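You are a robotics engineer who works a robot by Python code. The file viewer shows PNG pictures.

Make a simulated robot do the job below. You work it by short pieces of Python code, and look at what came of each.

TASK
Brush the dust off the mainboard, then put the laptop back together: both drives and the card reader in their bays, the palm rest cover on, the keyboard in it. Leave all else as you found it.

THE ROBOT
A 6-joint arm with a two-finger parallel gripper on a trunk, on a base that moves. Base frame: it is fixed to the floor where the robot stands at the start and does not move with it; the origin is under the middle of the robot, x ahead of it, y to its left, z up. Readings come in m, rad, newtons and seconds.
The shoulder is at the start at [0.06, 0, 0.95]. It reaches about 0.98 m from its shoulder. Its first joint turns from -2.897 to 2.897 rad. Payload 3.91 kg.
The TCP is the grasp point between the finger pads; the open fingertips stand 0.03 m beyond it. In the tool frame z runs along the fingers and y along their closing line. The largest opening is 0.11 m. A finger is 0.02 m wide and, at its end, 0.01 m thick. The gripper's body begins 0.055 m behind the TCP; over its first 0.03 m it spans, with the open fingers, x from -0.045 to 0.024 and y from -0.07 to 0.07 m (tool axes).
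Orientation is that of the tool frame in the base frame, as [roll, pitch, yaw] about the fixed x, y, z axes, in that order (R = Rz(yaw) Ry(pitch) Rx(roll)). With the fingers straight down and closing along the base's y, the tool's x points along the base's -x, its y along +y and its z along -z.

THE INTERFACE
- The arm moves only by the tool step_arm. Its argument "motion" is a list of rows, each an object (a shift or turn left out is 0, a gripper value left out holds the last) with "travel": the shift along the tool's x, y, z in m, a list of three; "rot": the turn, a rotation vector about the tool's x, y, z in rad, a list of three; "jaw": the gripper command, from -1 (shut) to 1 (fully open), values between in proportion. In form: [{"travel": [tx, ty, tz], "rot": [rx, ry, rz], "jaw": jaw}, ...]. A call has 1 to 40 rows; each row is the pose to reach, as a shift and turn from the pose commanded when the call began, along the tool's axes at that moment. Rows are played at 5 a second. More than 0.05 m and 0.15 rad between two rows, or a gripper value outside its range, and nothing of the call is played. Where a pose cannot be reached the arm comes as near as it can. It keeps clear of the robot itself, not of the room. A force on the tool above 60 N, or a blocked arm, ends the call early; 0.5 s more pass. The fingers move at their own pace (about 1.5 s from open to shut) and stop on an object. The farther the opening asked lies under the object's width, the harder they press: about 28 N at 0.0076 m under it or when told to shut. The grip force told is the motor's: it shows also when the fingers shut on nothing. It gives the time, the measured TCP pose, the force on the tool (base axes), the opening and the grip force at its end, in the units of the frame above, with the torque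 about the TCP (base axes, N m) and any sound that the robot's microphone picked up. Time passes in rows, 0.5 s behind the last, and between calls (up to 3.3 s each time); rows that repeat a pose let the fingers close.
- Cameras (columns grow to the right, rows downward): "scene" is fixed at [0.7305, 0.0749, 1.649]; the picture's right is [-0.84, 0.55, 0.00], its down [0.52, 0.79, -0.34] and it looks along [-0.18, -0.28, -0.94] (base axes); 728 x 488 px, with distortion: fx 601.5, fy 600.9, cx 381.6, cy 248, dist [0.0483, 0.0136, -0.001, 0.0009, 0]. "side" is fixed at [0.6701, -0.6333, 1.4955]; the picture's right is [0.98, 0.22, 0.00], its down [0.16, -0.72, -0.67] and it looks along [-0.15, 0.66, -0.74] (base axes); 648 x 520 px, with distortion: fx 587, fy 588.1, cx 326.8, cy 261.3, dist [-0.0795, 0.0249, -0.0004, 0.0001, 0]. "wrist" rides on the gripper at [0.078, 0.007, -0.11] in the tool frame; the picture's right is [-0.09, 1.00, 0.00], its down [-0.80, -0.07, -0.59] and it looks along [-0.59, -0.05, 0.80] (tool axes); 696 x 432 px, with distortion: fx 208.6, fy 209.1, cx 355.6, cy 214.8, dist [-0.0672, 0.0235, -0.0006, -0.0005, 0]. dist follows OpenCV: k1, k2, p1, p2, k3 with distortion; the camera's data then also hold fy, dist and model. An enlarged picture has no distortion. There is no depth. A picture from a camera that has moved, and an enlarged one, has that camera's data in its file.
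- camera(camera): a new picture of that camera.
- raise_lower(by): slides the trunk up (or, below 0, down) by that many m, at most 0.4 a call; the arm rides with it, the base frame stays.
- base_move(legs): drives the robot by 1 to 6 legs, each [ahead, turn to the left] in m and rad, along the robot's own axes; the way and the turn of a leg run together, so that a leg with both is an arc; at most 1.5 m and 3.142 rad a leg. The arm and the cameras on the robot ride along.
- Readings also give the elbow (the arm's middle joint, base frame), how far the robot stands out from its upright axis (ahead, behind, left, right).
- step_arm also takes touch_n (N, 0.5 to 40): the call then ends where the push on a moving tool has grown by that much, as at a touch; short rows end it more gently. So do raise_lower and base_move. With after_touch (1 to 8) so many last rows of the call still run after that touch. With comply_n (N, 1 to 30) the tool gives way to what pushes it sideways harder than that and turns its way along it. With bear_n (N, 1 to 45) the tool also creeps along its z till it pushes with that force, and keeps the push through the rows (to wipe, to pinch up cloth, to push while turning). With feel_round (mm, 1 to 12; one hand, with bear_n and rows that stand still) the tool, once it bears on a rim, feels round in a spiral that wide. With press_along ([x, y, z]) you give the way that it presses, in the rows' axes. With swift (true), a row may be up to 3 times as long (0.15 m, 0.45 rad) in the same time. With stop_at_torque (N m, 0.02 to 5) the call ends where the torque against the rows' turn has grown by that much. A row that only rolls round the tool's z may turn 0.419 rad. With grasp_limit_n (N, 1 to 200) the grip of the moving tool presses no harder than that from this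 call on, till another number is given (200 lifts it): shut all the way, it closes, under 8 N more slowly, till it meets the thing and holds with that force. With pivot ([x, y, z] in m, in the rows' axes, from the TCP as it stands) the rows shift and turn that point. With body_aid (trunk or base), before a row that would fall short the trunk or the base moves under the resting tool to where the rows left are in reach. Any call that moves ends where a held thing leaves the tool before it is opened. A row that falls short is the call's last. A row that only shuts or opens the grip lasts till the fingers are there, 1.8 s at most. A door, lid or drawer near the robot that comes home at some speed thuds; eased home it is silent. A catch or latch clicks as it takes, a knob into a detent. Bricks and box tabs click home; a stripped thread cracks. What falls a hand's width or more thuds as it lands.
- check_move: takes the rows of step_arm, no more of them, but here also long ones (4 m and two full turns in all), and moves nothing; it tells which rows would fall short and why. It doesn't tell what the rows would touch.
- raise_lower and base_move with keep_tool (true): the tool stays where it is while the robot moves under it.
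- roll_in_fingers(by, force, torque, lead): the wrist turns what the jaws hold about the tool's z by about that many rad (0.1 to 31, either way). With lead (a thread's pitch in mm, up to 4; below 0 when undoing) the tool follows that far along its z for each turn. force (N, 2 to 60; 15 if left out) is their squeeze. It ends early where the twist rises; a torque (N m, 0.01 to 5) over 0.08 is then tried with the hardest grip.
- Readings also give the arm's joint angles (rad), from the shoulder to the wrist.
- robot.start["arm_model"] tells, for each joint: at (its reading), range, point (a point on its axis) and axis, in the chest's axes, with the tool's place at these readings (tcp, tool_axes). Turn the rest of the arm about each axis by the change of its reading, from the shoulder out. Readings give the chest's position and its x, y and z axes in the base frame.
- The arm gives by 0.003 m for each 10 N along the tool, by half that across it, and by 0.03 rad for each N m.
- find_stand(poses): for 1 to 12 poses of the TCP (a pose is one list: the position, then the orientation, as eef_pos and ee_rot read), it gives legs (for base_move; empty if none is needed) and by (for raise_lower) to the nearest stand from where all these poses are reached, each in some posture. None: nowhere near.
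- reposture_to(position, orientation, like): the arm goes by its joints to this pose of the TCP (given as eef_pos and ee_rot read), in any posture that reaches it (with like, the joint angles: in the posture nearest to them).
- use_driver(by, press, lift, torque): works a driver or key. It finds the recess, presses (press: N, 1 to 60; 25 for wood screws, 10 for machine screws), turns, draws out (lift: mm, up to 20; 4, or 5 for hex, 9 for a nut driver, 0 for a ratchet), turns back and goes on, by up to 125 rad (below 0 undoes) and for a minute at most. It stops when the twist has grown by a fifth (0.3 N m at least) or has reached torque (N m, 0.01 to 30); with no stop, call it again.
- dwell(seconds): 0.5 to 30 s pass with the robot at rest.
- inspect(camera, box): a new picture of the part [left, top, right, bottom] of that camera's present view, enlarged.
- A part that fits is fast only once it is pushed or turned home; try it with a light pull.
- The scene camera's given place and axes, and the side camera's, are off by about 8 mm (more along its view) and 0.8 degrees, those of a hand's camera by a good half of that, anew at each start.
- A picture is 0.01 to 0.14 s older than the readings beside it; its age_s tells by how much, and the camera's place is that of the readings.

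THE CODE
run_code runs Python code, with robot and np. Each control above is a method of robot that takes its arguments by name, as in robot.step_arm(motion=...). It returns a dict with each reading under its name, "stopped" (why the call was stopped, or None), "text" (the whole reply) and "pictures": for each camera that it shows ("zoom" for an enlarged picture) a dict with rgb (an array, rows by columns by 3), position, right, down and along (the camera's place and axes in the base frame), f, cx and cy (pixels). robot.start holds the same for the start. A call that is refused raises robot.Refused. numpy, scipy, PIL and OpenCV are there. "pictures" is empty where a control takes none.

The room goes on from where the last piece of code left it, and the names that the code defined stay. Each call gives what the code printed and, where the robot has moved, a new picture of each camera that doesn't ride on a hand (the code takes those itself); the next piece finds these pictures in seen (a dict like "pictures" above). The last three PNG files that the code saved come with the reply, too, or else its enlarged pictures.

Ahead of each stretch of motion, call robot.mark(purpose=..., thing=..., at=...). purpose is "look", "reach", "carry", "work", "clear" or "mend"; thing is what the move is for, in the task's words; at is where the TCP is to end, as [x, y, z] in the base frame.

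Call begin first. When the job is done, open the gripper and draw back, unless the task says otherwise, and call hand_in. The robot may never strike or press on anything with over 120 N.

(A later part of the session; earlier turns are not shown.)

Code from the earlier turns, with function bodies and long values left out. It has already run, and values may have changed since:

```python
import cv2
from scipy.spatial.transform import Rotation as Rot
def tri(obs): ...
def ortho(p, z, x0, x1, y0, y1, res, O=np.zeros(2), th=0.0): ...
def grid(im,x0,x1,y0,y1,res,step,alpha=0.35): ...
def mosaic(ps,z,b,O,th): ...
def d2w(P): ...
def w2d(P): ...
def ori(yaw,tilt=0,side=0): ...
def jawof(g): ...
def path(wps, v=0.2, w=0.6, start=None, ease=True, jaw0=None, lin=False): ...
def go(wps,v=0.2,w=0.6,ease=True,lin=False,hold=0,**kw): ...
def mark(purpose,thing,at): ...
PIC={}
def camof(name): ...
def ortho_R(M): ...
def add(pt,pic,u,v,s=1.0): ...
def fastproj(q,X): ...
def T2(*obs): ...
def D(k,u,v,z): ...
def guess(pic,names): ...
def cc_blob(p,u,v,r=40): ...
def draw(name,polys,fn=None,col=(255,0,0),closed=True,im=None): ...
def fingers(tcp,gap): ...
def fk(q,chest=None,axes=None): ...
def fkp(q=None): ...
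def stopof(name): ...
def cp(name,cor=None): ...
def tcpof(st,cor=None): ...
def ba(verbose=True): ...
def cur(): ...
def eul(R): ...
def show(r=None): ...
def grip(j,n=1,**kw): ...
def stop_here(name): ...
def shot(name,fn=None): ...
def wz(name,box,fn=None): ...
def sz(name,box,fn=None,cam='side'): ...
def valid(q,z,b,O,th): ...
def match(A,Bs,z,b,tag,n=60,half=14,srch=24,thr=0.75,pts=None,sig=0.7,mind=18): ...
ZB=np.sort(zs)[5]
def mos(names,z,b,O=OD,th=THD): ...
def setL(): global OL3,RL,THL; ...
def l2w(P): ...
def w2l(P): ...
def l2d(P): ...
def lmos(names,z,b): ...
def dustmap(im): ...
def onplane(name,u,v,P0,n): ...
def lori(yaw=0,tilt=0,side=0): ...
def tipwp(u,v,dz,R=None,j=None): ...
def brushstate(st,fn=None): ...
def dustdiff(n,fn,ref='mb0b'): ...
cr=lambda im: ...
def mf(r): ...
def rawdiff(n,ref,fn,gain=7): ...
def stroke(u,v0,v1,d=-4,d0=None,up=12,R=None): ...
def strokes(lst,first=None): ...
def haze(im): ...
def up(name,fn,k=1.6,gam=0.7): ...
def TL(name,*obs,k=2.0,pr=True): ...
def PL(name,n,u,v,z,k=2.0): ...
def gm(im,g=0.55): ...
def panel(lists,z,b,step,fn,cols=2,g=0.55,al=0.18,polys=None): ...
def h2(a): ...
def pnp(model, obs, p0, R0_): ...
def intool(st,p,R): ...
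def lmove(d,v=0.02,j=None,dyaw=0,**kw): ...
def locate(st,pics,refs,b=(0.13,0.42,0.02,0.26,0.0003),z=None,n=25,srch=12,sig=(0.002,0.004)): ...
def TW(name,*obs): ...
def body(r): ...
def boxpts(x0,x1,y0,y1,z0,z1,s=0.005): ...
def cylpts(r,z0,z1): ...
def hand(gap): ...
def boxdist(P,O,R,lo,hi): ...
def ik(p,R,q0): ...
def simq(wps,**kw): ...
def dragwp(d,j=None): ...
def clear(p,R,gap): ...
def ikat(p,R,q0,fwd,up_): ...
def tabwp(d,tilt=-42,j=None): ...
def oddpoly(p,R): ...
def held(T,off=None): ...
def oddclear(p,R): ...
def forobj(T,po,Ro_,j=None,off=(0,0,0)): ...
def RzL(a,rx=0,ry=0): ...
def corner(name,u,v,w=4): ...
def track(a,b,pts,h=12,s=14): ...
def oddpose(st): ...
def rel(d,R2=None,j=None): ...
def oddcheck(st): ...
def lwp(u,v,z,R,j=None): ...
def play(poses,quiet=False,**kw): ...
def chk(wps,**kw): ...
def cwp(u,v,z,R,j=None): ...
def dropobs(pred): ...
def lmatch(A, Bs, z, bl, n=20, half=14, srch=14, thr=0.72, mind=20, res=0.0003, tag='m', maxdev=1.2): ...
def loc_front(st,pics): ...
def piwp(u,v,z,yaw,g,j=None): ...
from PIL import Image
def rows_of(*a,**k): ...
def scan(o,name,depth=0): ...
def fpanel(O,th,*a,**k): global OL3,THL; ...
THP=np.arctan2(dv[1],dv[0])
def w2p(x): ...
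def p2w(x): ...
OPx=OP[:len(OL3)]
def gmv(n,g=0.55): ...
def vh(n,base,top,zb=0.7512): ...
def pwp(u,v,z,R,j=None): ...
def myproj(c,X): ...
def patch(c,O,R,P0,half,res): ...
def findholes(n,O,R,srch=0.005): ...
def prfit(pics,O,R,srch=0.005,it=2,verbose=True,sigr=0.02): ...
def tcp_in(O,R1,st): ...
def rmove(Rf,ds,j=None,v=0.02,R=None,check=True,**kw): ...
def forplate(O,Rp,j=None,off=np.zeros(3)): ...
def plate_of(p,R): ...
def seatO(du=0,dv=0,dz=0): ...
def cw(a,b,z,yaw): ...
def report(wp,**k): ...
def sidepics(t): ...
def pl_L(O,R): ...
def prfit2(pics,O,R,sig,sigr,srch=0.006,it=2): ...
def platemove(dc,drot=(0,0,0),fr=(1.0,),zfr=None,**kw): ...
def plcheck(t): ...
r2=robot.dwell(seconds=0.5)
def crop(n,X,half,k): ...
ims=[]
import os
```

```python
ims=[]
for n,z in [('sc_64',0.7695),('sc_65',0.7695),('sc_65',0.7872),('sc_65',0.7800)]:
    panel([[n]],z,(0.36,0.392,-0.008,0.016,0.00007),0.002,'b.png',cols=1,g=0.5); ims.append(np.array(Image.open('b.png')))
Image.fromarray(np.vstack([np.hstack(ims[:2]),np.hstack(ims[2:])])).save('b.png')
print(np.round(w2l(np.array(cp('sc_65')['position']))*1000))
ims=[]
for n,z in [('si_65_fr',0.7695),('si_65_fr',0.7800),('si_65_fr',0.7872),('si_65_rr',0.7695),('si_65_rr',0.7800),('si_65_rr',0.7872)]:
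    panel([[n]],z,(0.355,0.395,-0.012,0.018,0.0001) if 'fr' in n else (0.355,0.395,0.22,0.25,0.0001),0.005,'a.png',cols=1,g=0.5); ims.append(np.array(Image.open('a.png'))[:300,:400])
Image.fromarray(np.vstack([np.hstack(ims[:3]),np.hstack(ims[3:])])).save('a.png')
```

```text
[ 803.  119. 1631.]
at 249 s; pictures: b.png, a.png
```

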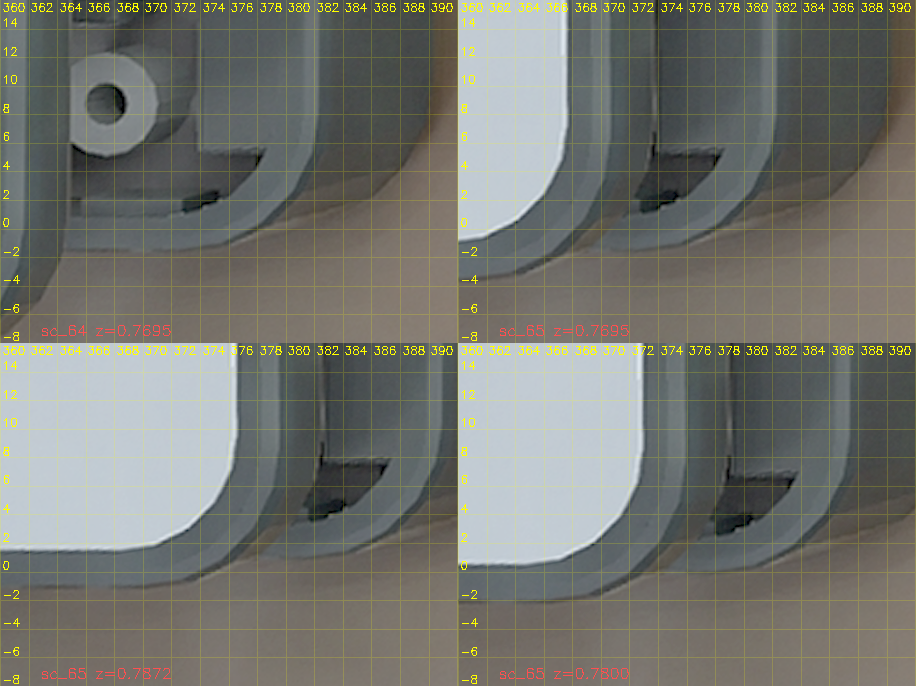

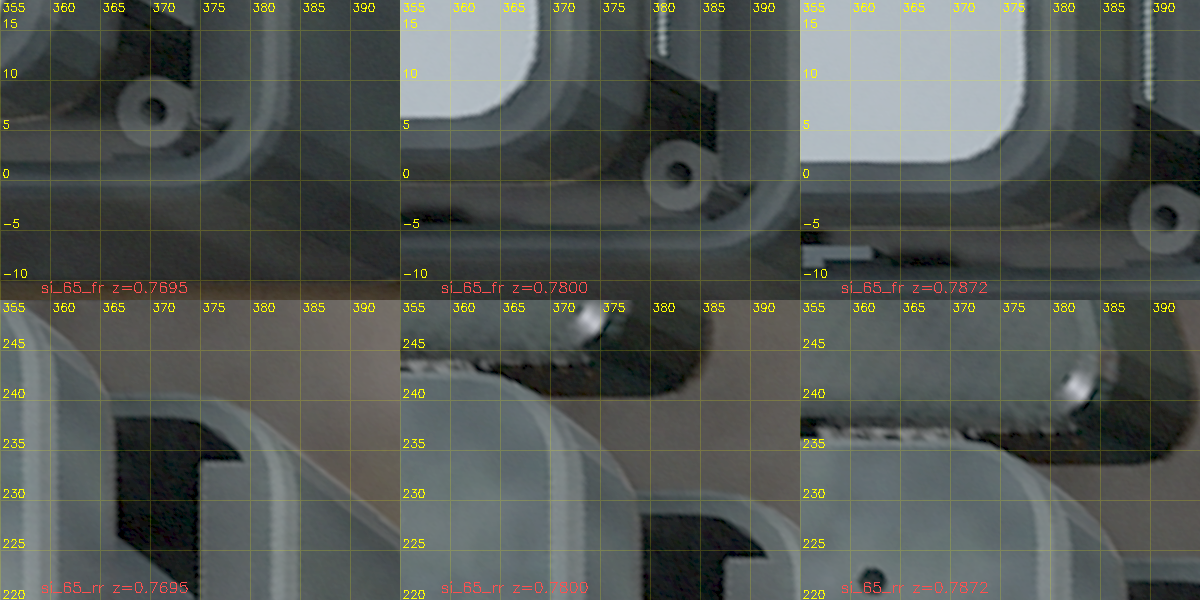

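```python
r=platemove((-0.2,-1.3,-12),(-0.15,-0.12,0.0),fr=(1.0,1.0),zfr=(0.05,1.0),v=0.012,touch_n=3)
O5,R5=plcheck('66')
```

```text
every row is in reach
t 251.3 cmd [0.3412 0.0892 0.8026] [98.1 -0.4 -0.4] | fk [0.3412 0.0892 0.8026] [98.1 -0.4 -0.4] | read [0.3412 0.0886 0.8024] 
   F [-0.9 -0.7 -1.2] T [ 0.21 -0.21  0.04] gap 0.1004 grip 27.9 q [-0.358, 0.906, 0.0, 1.803, -0.023, 0.433, -0.665] stop: stopped in row 8: the force on the tool changed by as much as was asked; the commanded pose now lies on the row's line, as far along as the tool got ["stopped in row 8: the force on the tool changed by as much as was asked; the commanded pose now lies on the row's line, as far along as the tool got"]
21 obs rms px 0.2
in hand (array([194.75,  57.66,  29.99]), array([-0.28,  0.06, -0.03]))
fk (array([190.24, 116.36, 773.39]), array([ 0.69, -0.43,  0.23]))
27 obs rms px 0.18 shift [-0.41  0.87  0.29] [-0.05  0.07 -0.06]
side (array([191.32, 116.93, 773.69]), array([ 0.64, -0.35,  0.17]))
at 251 s; pictures: scene, side, c.png, a.png, b.png
```

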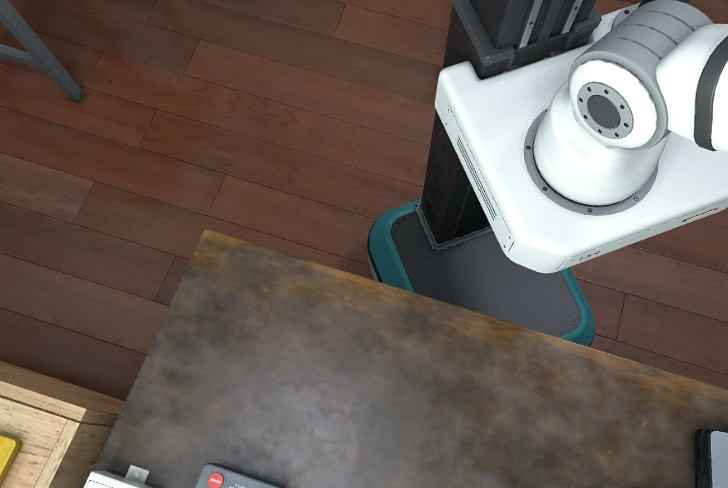

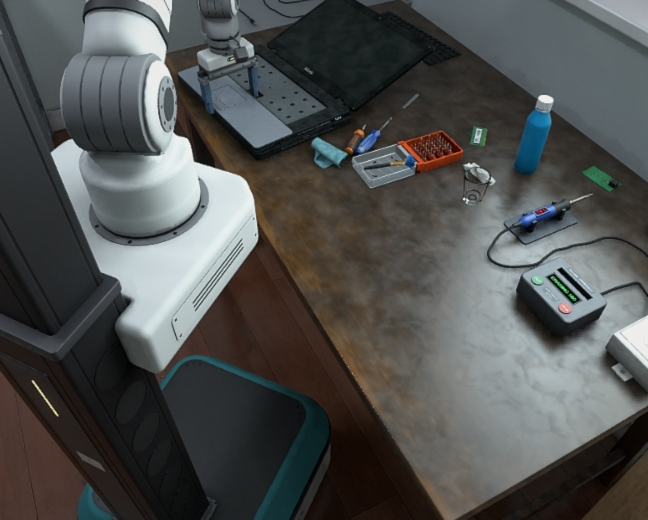

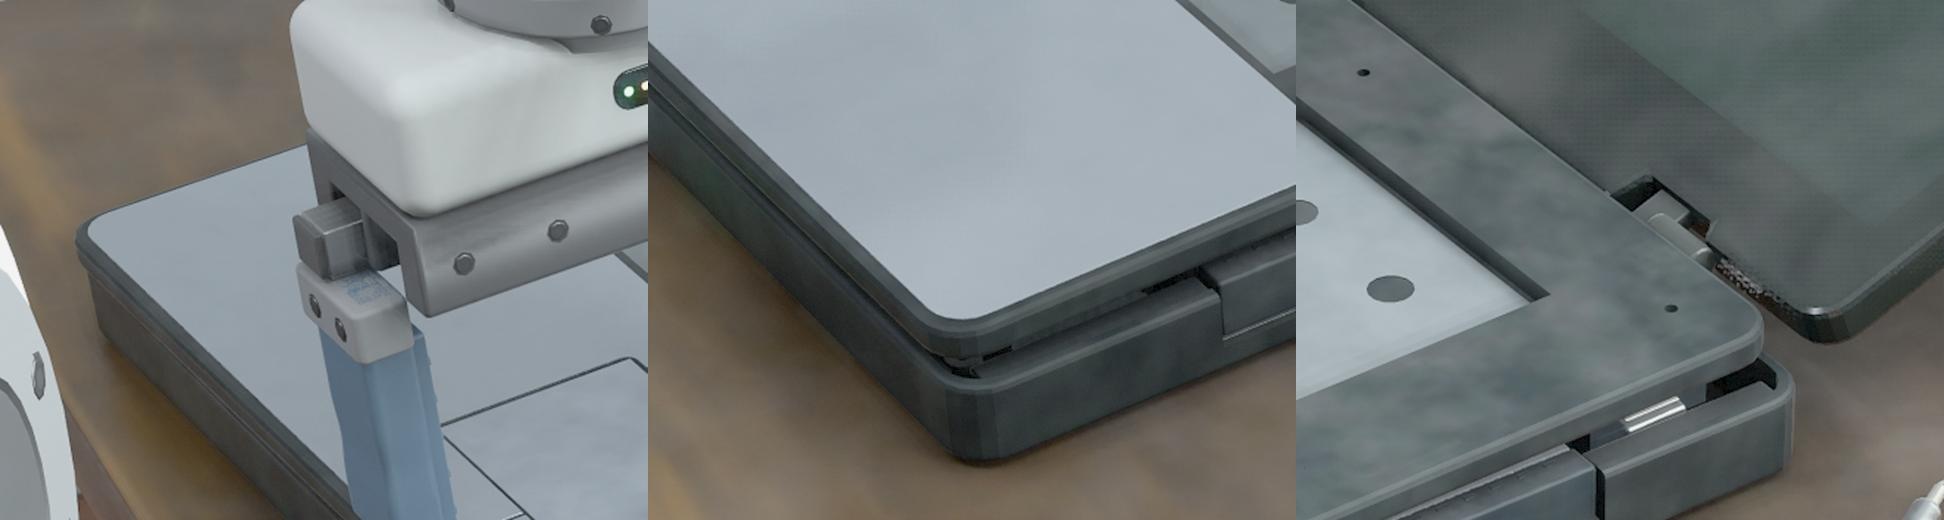

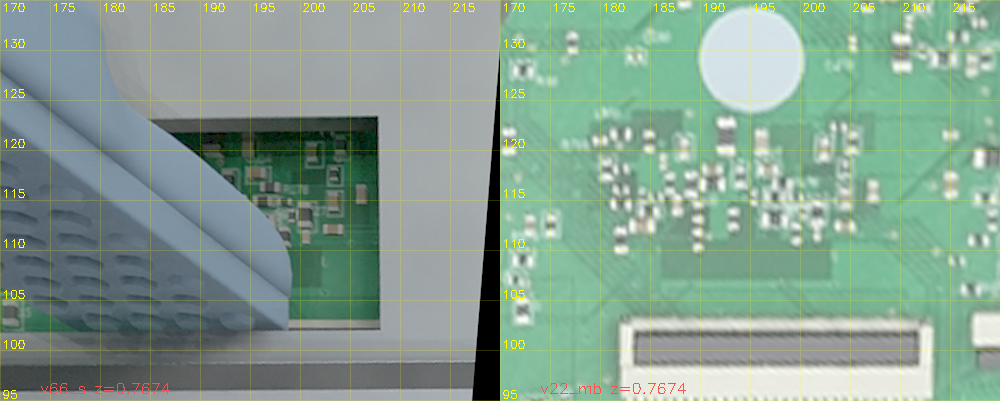

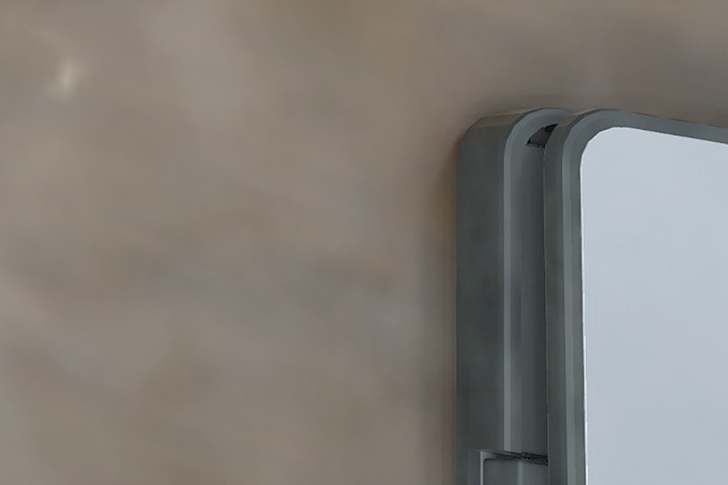

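```python
def platepath(steps,**kw):
    p,R=cur(); O,Rp=plate_of(p,R); C=O+Rp@np.array([0.1925,0.126,0]); w=[]
    for d,rot in steps:
        dR=RL@Rot.from_euler('xyz',np.array(rot,float),degrees=True).as_matrix()@RL.T
        w.append((w2d(C+RL@np.array(d,float)/1000+dR@(p-C)),dR@R,None))
    if not chk(w): return None
    return go(w,**kw)
r=platepath([((0.2,-2.2,1.2),(0,0,-0.15)),((0.2,-2.2,0.5),(-0.35,0.25,-0.15)),((0.2,-2.2,-7),(-0.35,0.25,-0.15))],v=0.008,touch_n=4,lin=True)
O5,R5=plcheck('67')
```

```text
every row is in reach
t 253.2 cmd [0.3415 0.0873 0.803 ] [97.8  0.1 -0.3] | fk [0.3415 0.0873 0.803 ] [97.8  0.1 -0.3] | read [0.3418 0.0867 0.8017] 
   F [ 0.3 -0.5 -0.5] T [ 0.    0.06 -0.07] gap 0.1004 grip 28.0 q [-0.358, 0.902, 0.0, 1.812, -0.007, 0.422, -0.675] stop: stopped in row 6: the force on the tool changed by as much as was asked; the commanded pose now lies on the row's line, as far along as the tool got ["stopped in row 6: the force on the tool changed by as much as was asked; the commanded pose now lies on the row's line, as far along as the tool got"]
20 obs rms px 0.2
in hand (array([194.77,  57.7 ,  29.94]), array([-0.35,  0.16, -0.03]))
fk (array([190.41, 114.43, 773.83]), array([ 0.67, -0.02, -0.03]))
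28 obs rms px 0.18 shift [ 0.17  0.39 -0.36] [-0.15 -0.    0.  ]
side (array([192.08, 114.52, 773.47]), array([ 0.52, -0.02, -0.03]))
at 253 s; pictures: scene, side, c.png, a.png, b.png
```

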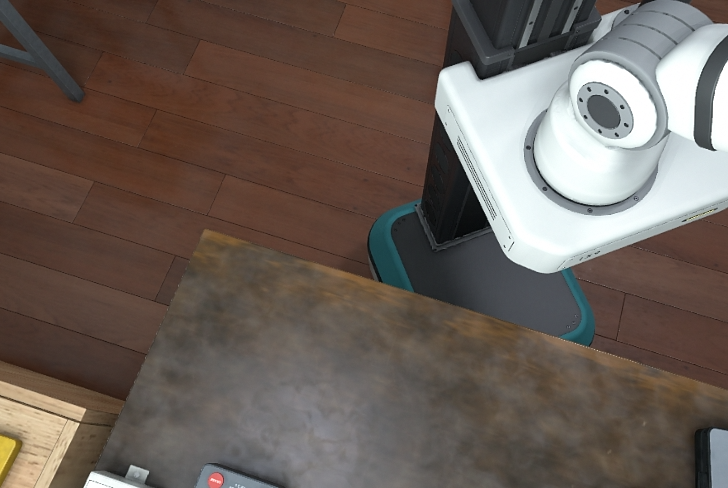

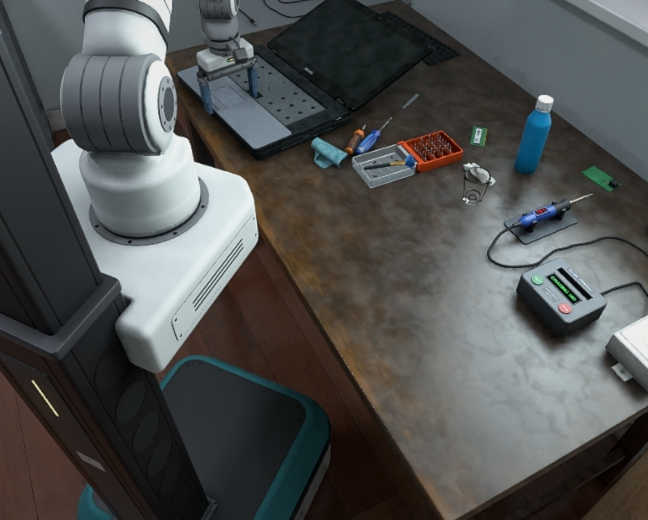

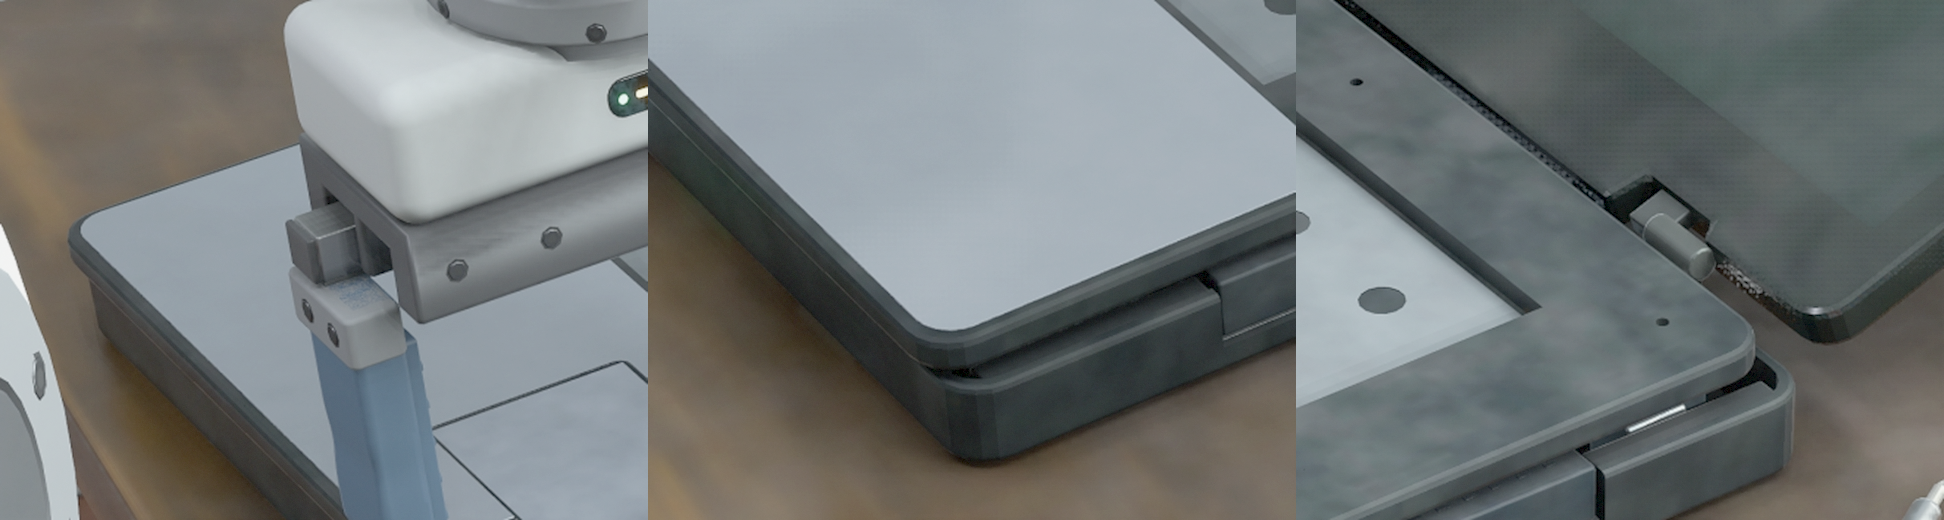

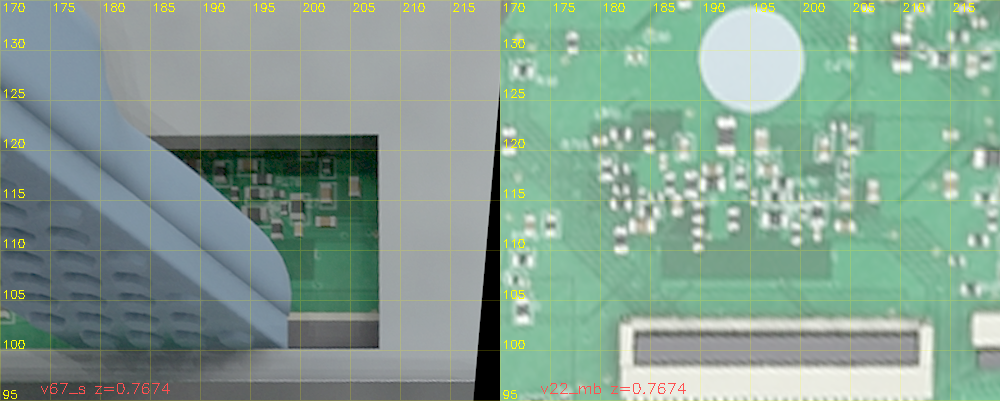

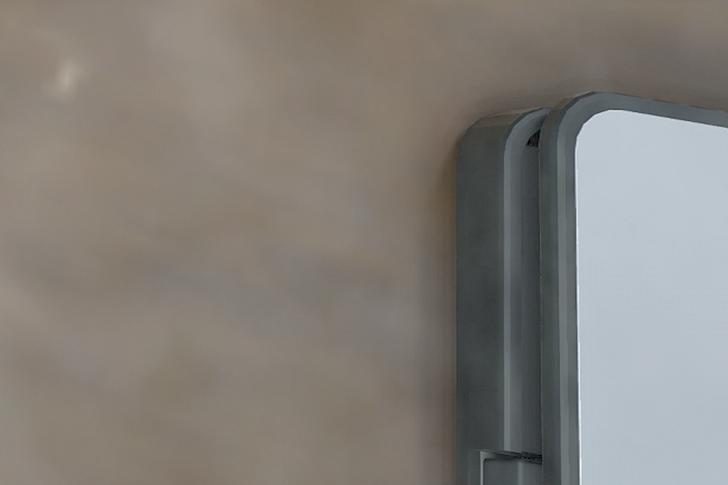

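```python
print('side cam in P',np.round(w2p(np.array(cp('si_63')['position']))*1000))
im=gmv('si_63',0.5); Image.fromarray(im).resize((1620,1300),Image.LANCZOS).save('a.png')
fpanel(OPx,THP,[['si_p1','si_pa','si_pb'],['v1_pr'],['v12_pr'],['v4_pr']],0.7512,(-0.01,0.395,0.225,0.265,0.00025),0.01,'b.png',cols=1,g=0.45,al=0.08)
for n in ['v1_pr','v12_pr','v4_pr','v2_pr','v31_pr']: print(n,np.round(w2p(np.array(cp(n)['position']))*1000))
sz('si_67_all',[170,40,360,170]); Image.fromarray(gmv('si_67_all',0.5)).resize((1296,1040),Image.LANCZOS).save('c.png')
```

```text
side cam in P [-289.  526. 1496.]
v1_pr [ 576.  270. 1003.]
v12_pr [ 825.   80. 1037.]
v4_pr [ 860.  139. 1035.]
v2_pr [570. 164. 894.]
v31_pr [ 595. -214. 1006.]
at 253 s; pictures: a.png, b.png, c.png
```

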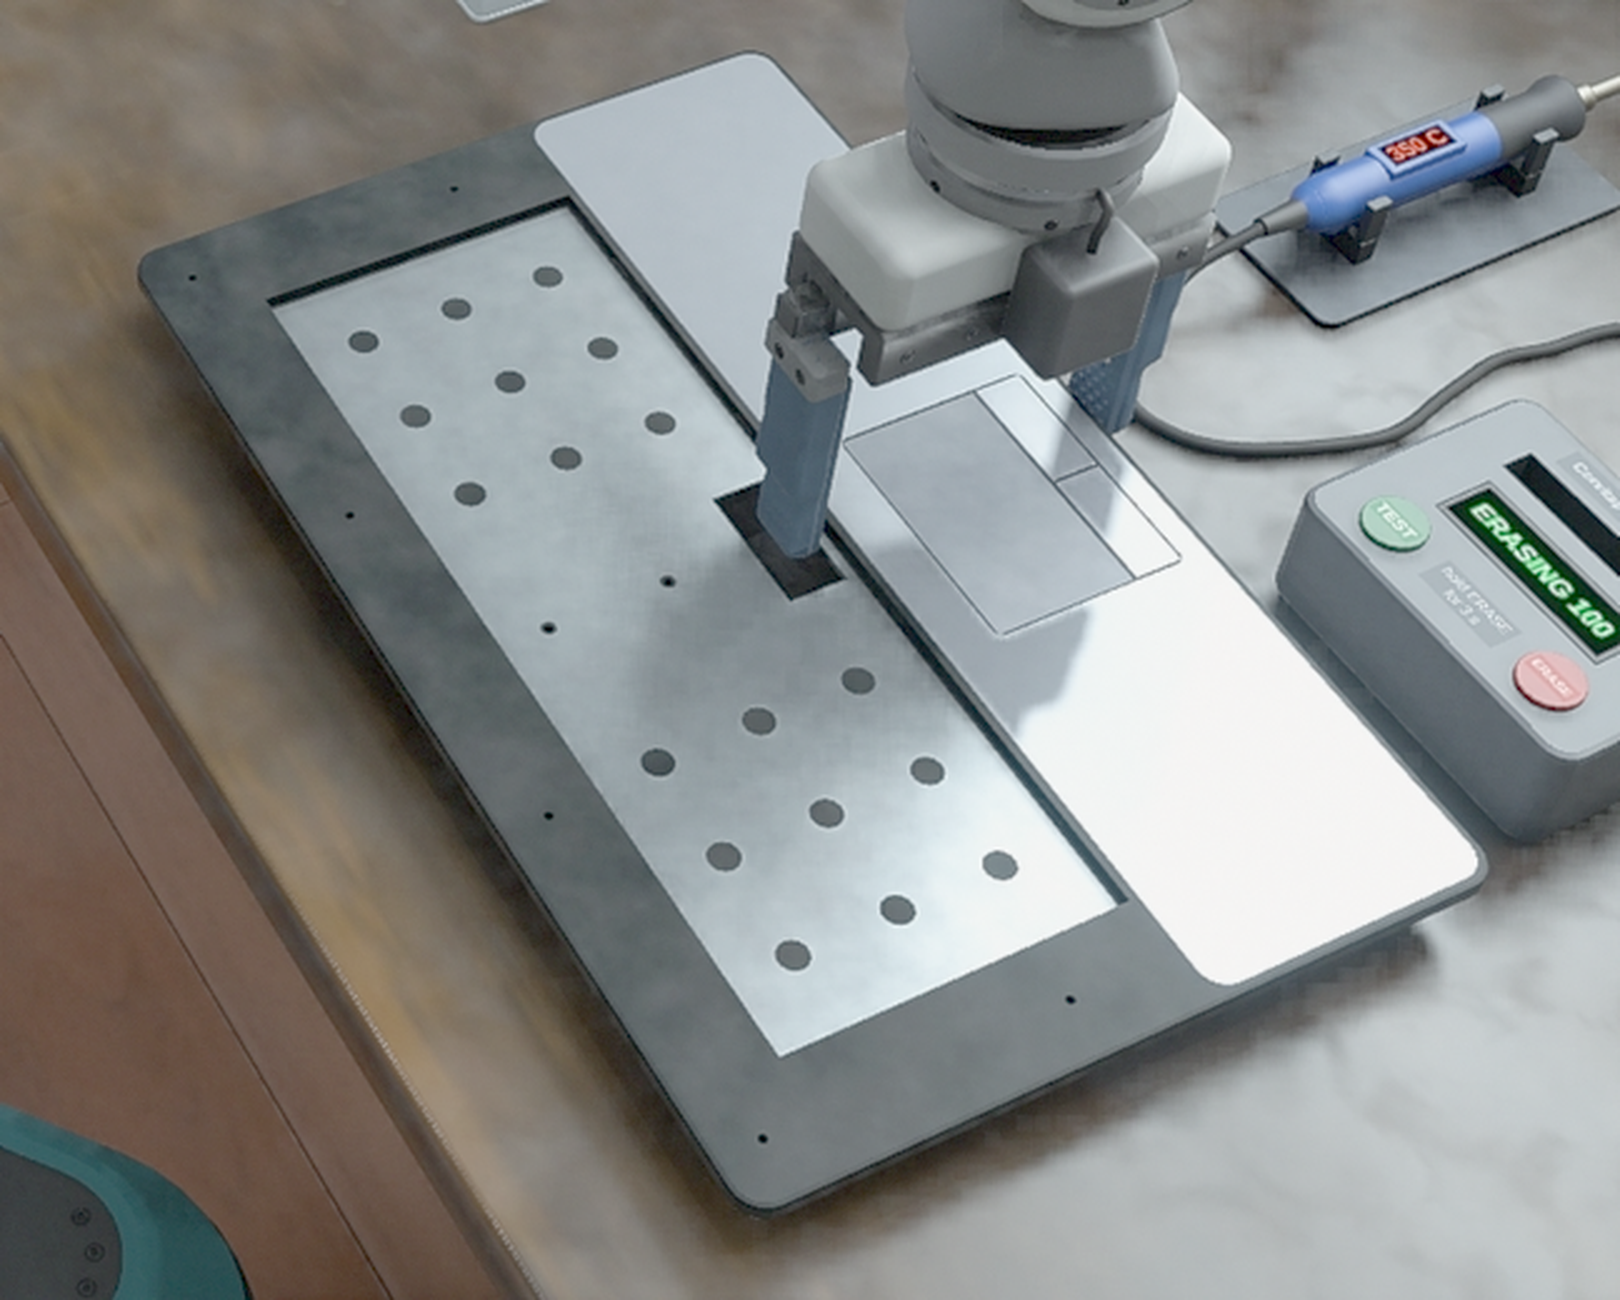

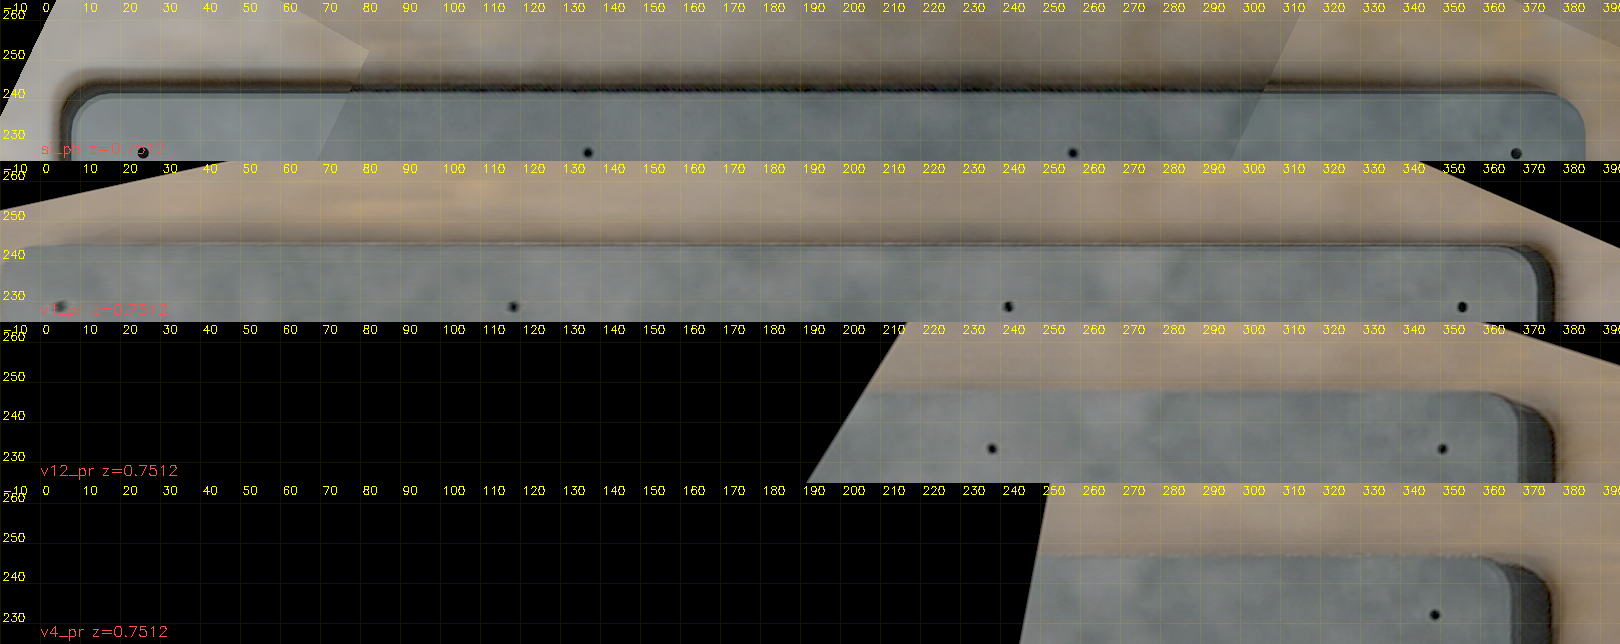

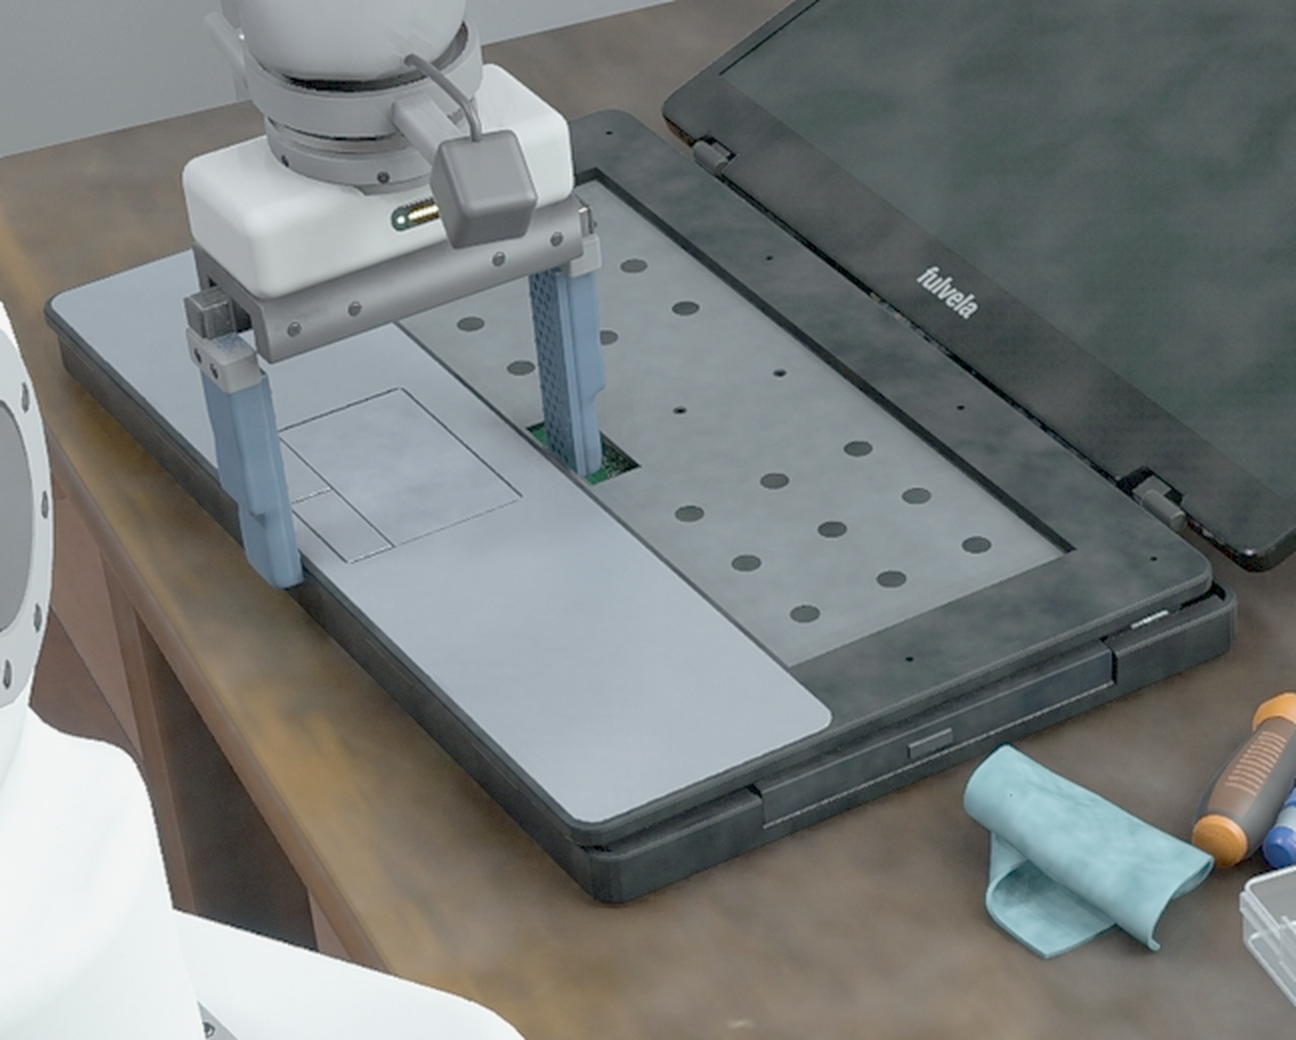

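```python
def st(n,box,k,lo=0,hi=90,g=0.7):
    a=PIC[n]['rgb'][box[1]:box[3],box[0]:box[2]].astype(np.float32)
    a=cv2.GaussianBlur(a,(0,0),0.6)
    a=(np.clip((a-lo)/(hi-lo),0,1)**g*255).astype(np.uint8)
    return cv2.resize(a,None,fx=k,fy=k,interpolation=cv2.INTER_CUBIC)
Image.fromarray(st('si_pa',(60,0,560,440),2.6)).save('a.png')
Image.fromarray(st('si_pb',(80,130,400,520),3,hi=70)).save('b.png')
Image.fromarray(st('si_63',(40,90,340,500),3.2,hi=70)).save('c.png')
```

```text
at 253 s; pictures: a.png, b.png, c.png
```

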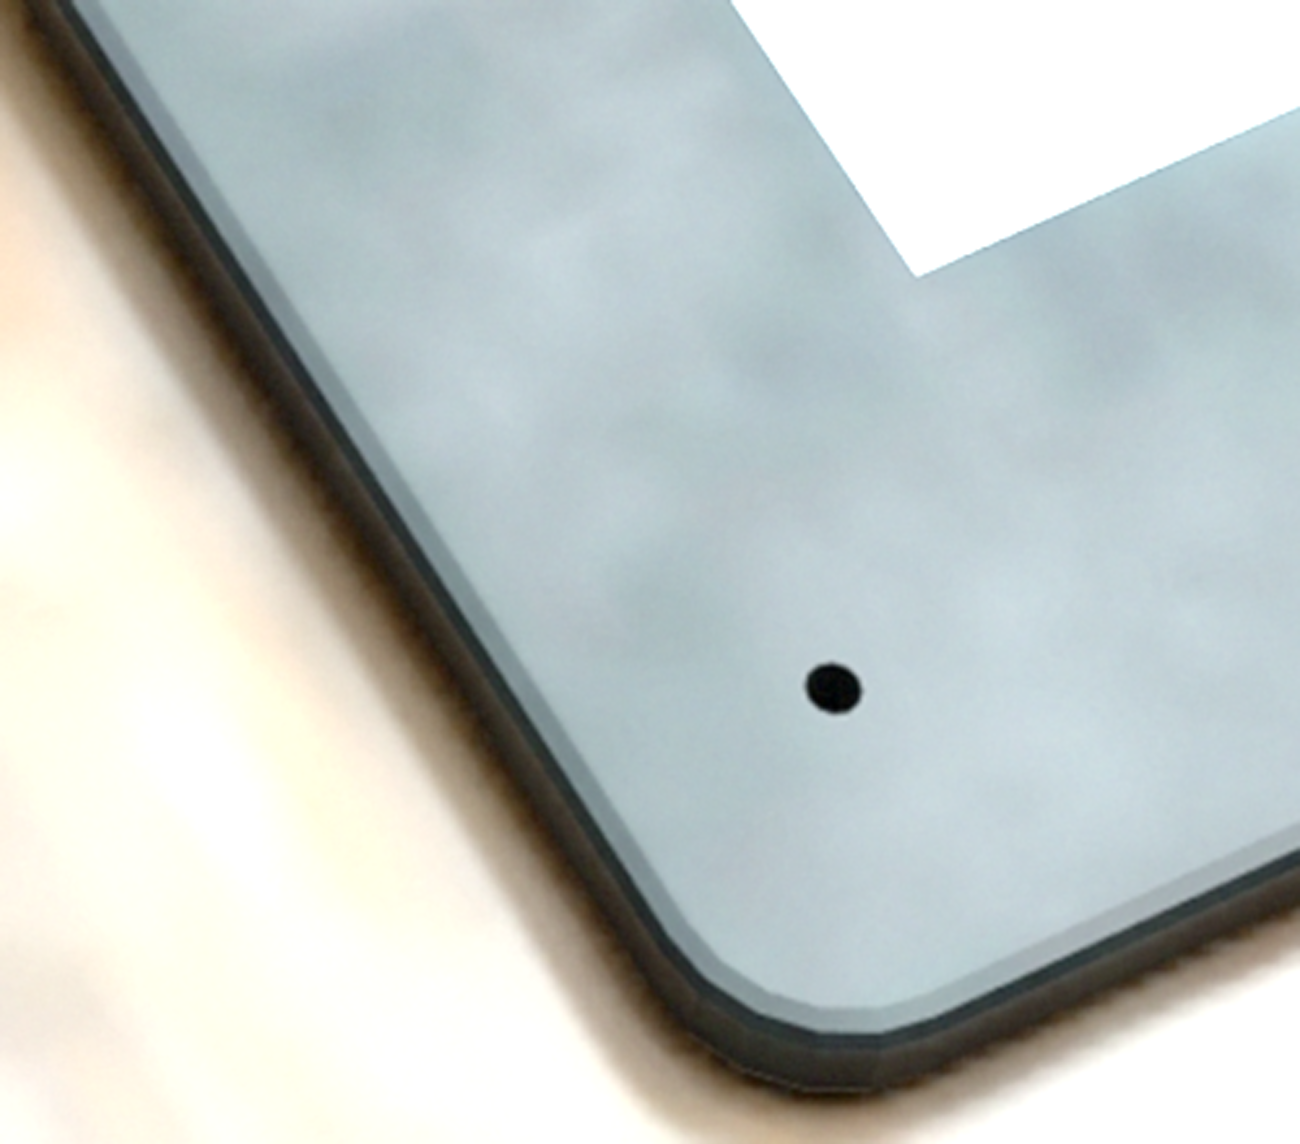

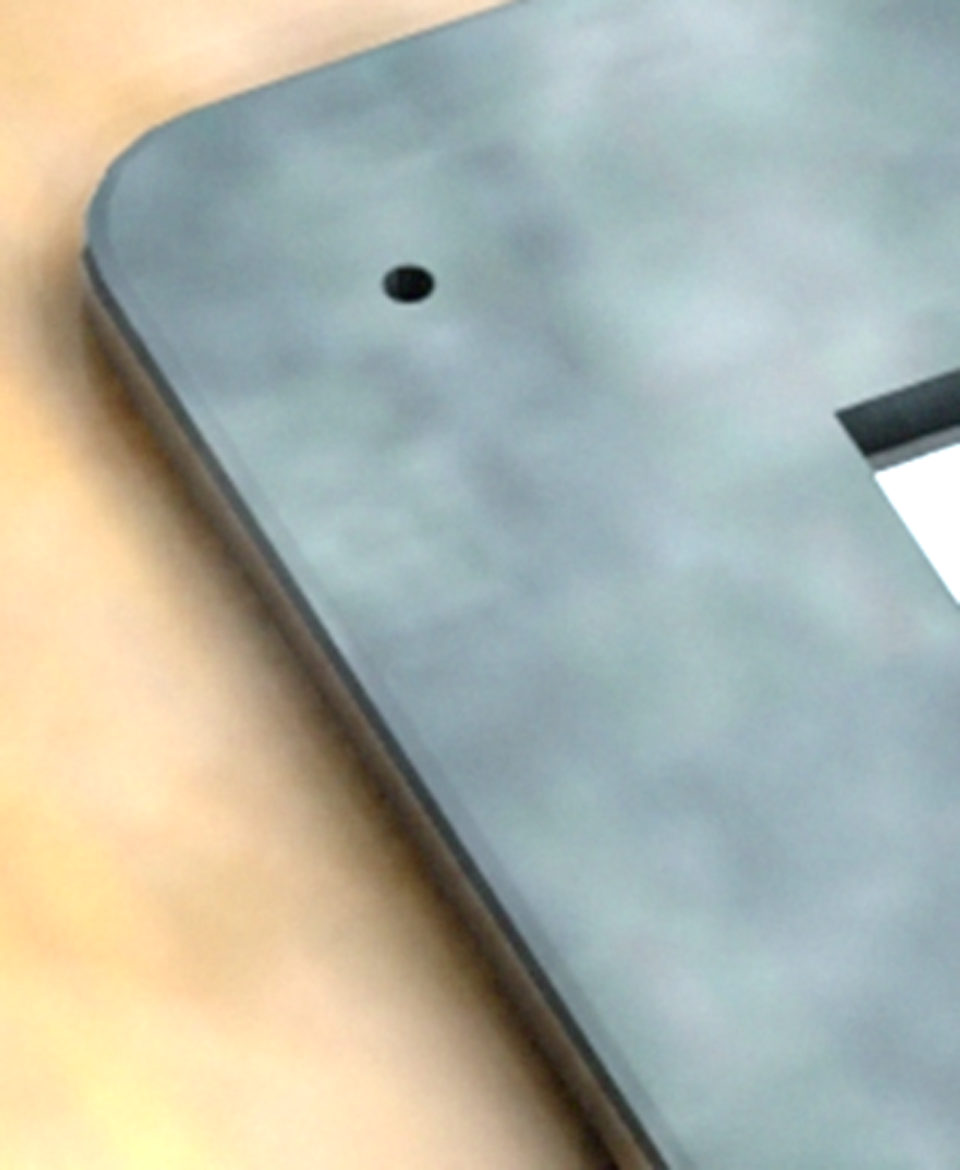

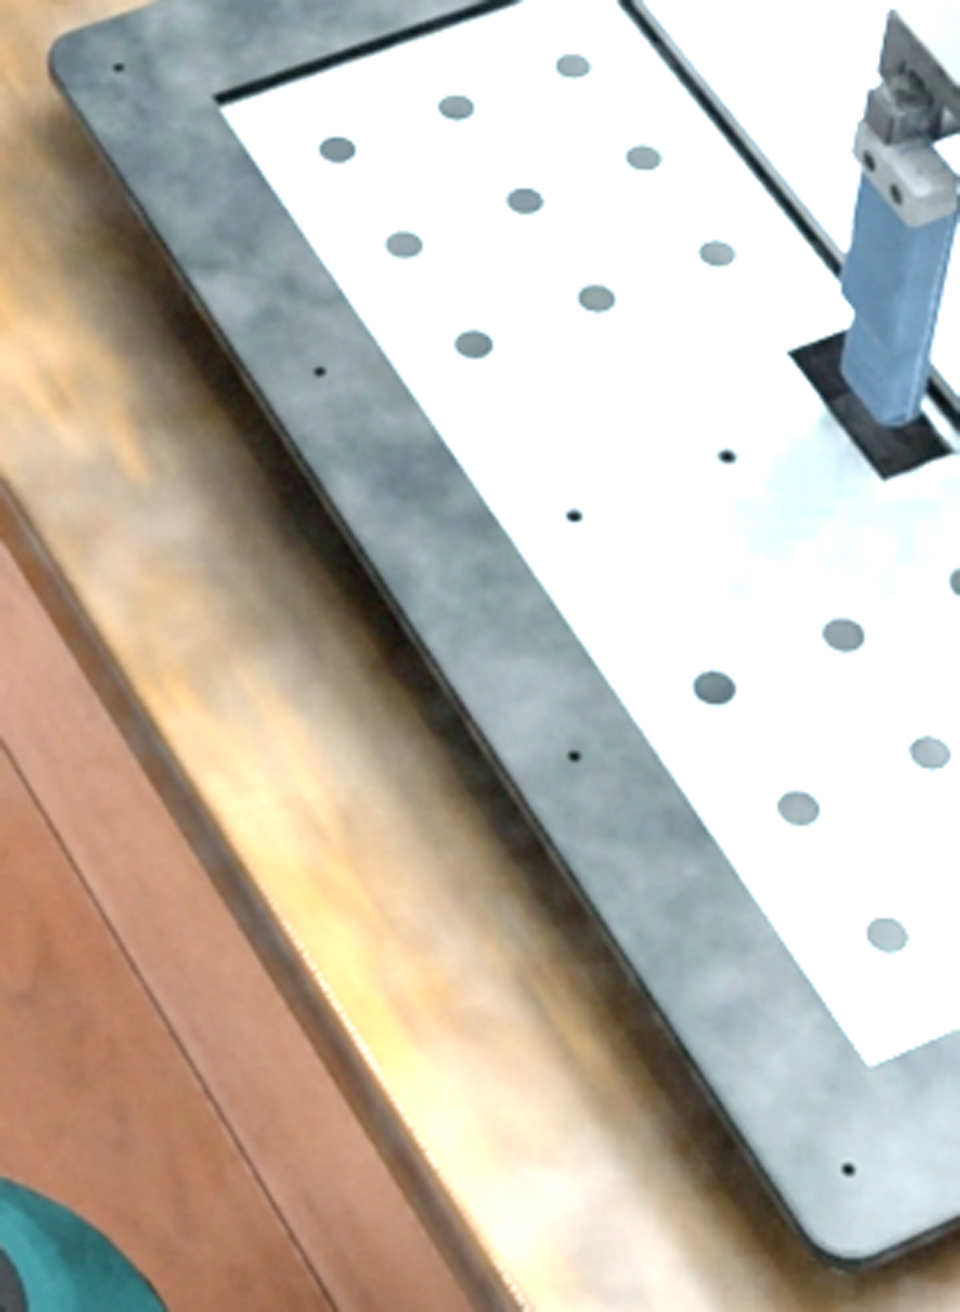

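```python
groups={'v4':[k for k in PIC if k.startswith('v4_t') and k!='v4_tray']+['v4_mb'],'v12':[k for k in PIC if k.startswith('v12_t')]+['v12_hinge'],'v21':['v21'],'v22':['v22','v22_mb','v22_mb2'],'v33':['v33_o','v33_r','v33_l','v33_mb'],'v14':['v14','v14_lap'],'v16':['v16'],'v23':['v23_lap']}
for g,l in groups.items(): print(g,np.round(w2l(np.array(cp(l[0])['position']))*1000))
B_=(-0.005,0.39,0.10,0.25,0.0005)
ims=[]
for g in ['v4','v12','v21','v22','v33','v14']:
    im=lmos(groups[g],0.772,B_); im=(255*(im/255.)**0.55).astype(np.uint8).copy(); cv2.putText(im,g,(5,20),0,0.7,(255,255,0),2); ims.append(im)
Image.fromarray(np.vstack([np.hstack(ims[i:i+2]) for i in (0,2,4)])).save('a.png')
```

```text
v4 [ 171.  139. 1035.]
v12 [ 215.  192. 1037.]
v21 [-20.  50. 961.]
v22 [ 195.  245. 1122.]
v33 [230. 107. 934.]
v14 [-91.  -6. 940.]
v16 [-24.  49. 932.]
v23 [478. 419. 923.]
at 253 s; pictures: a.png
```

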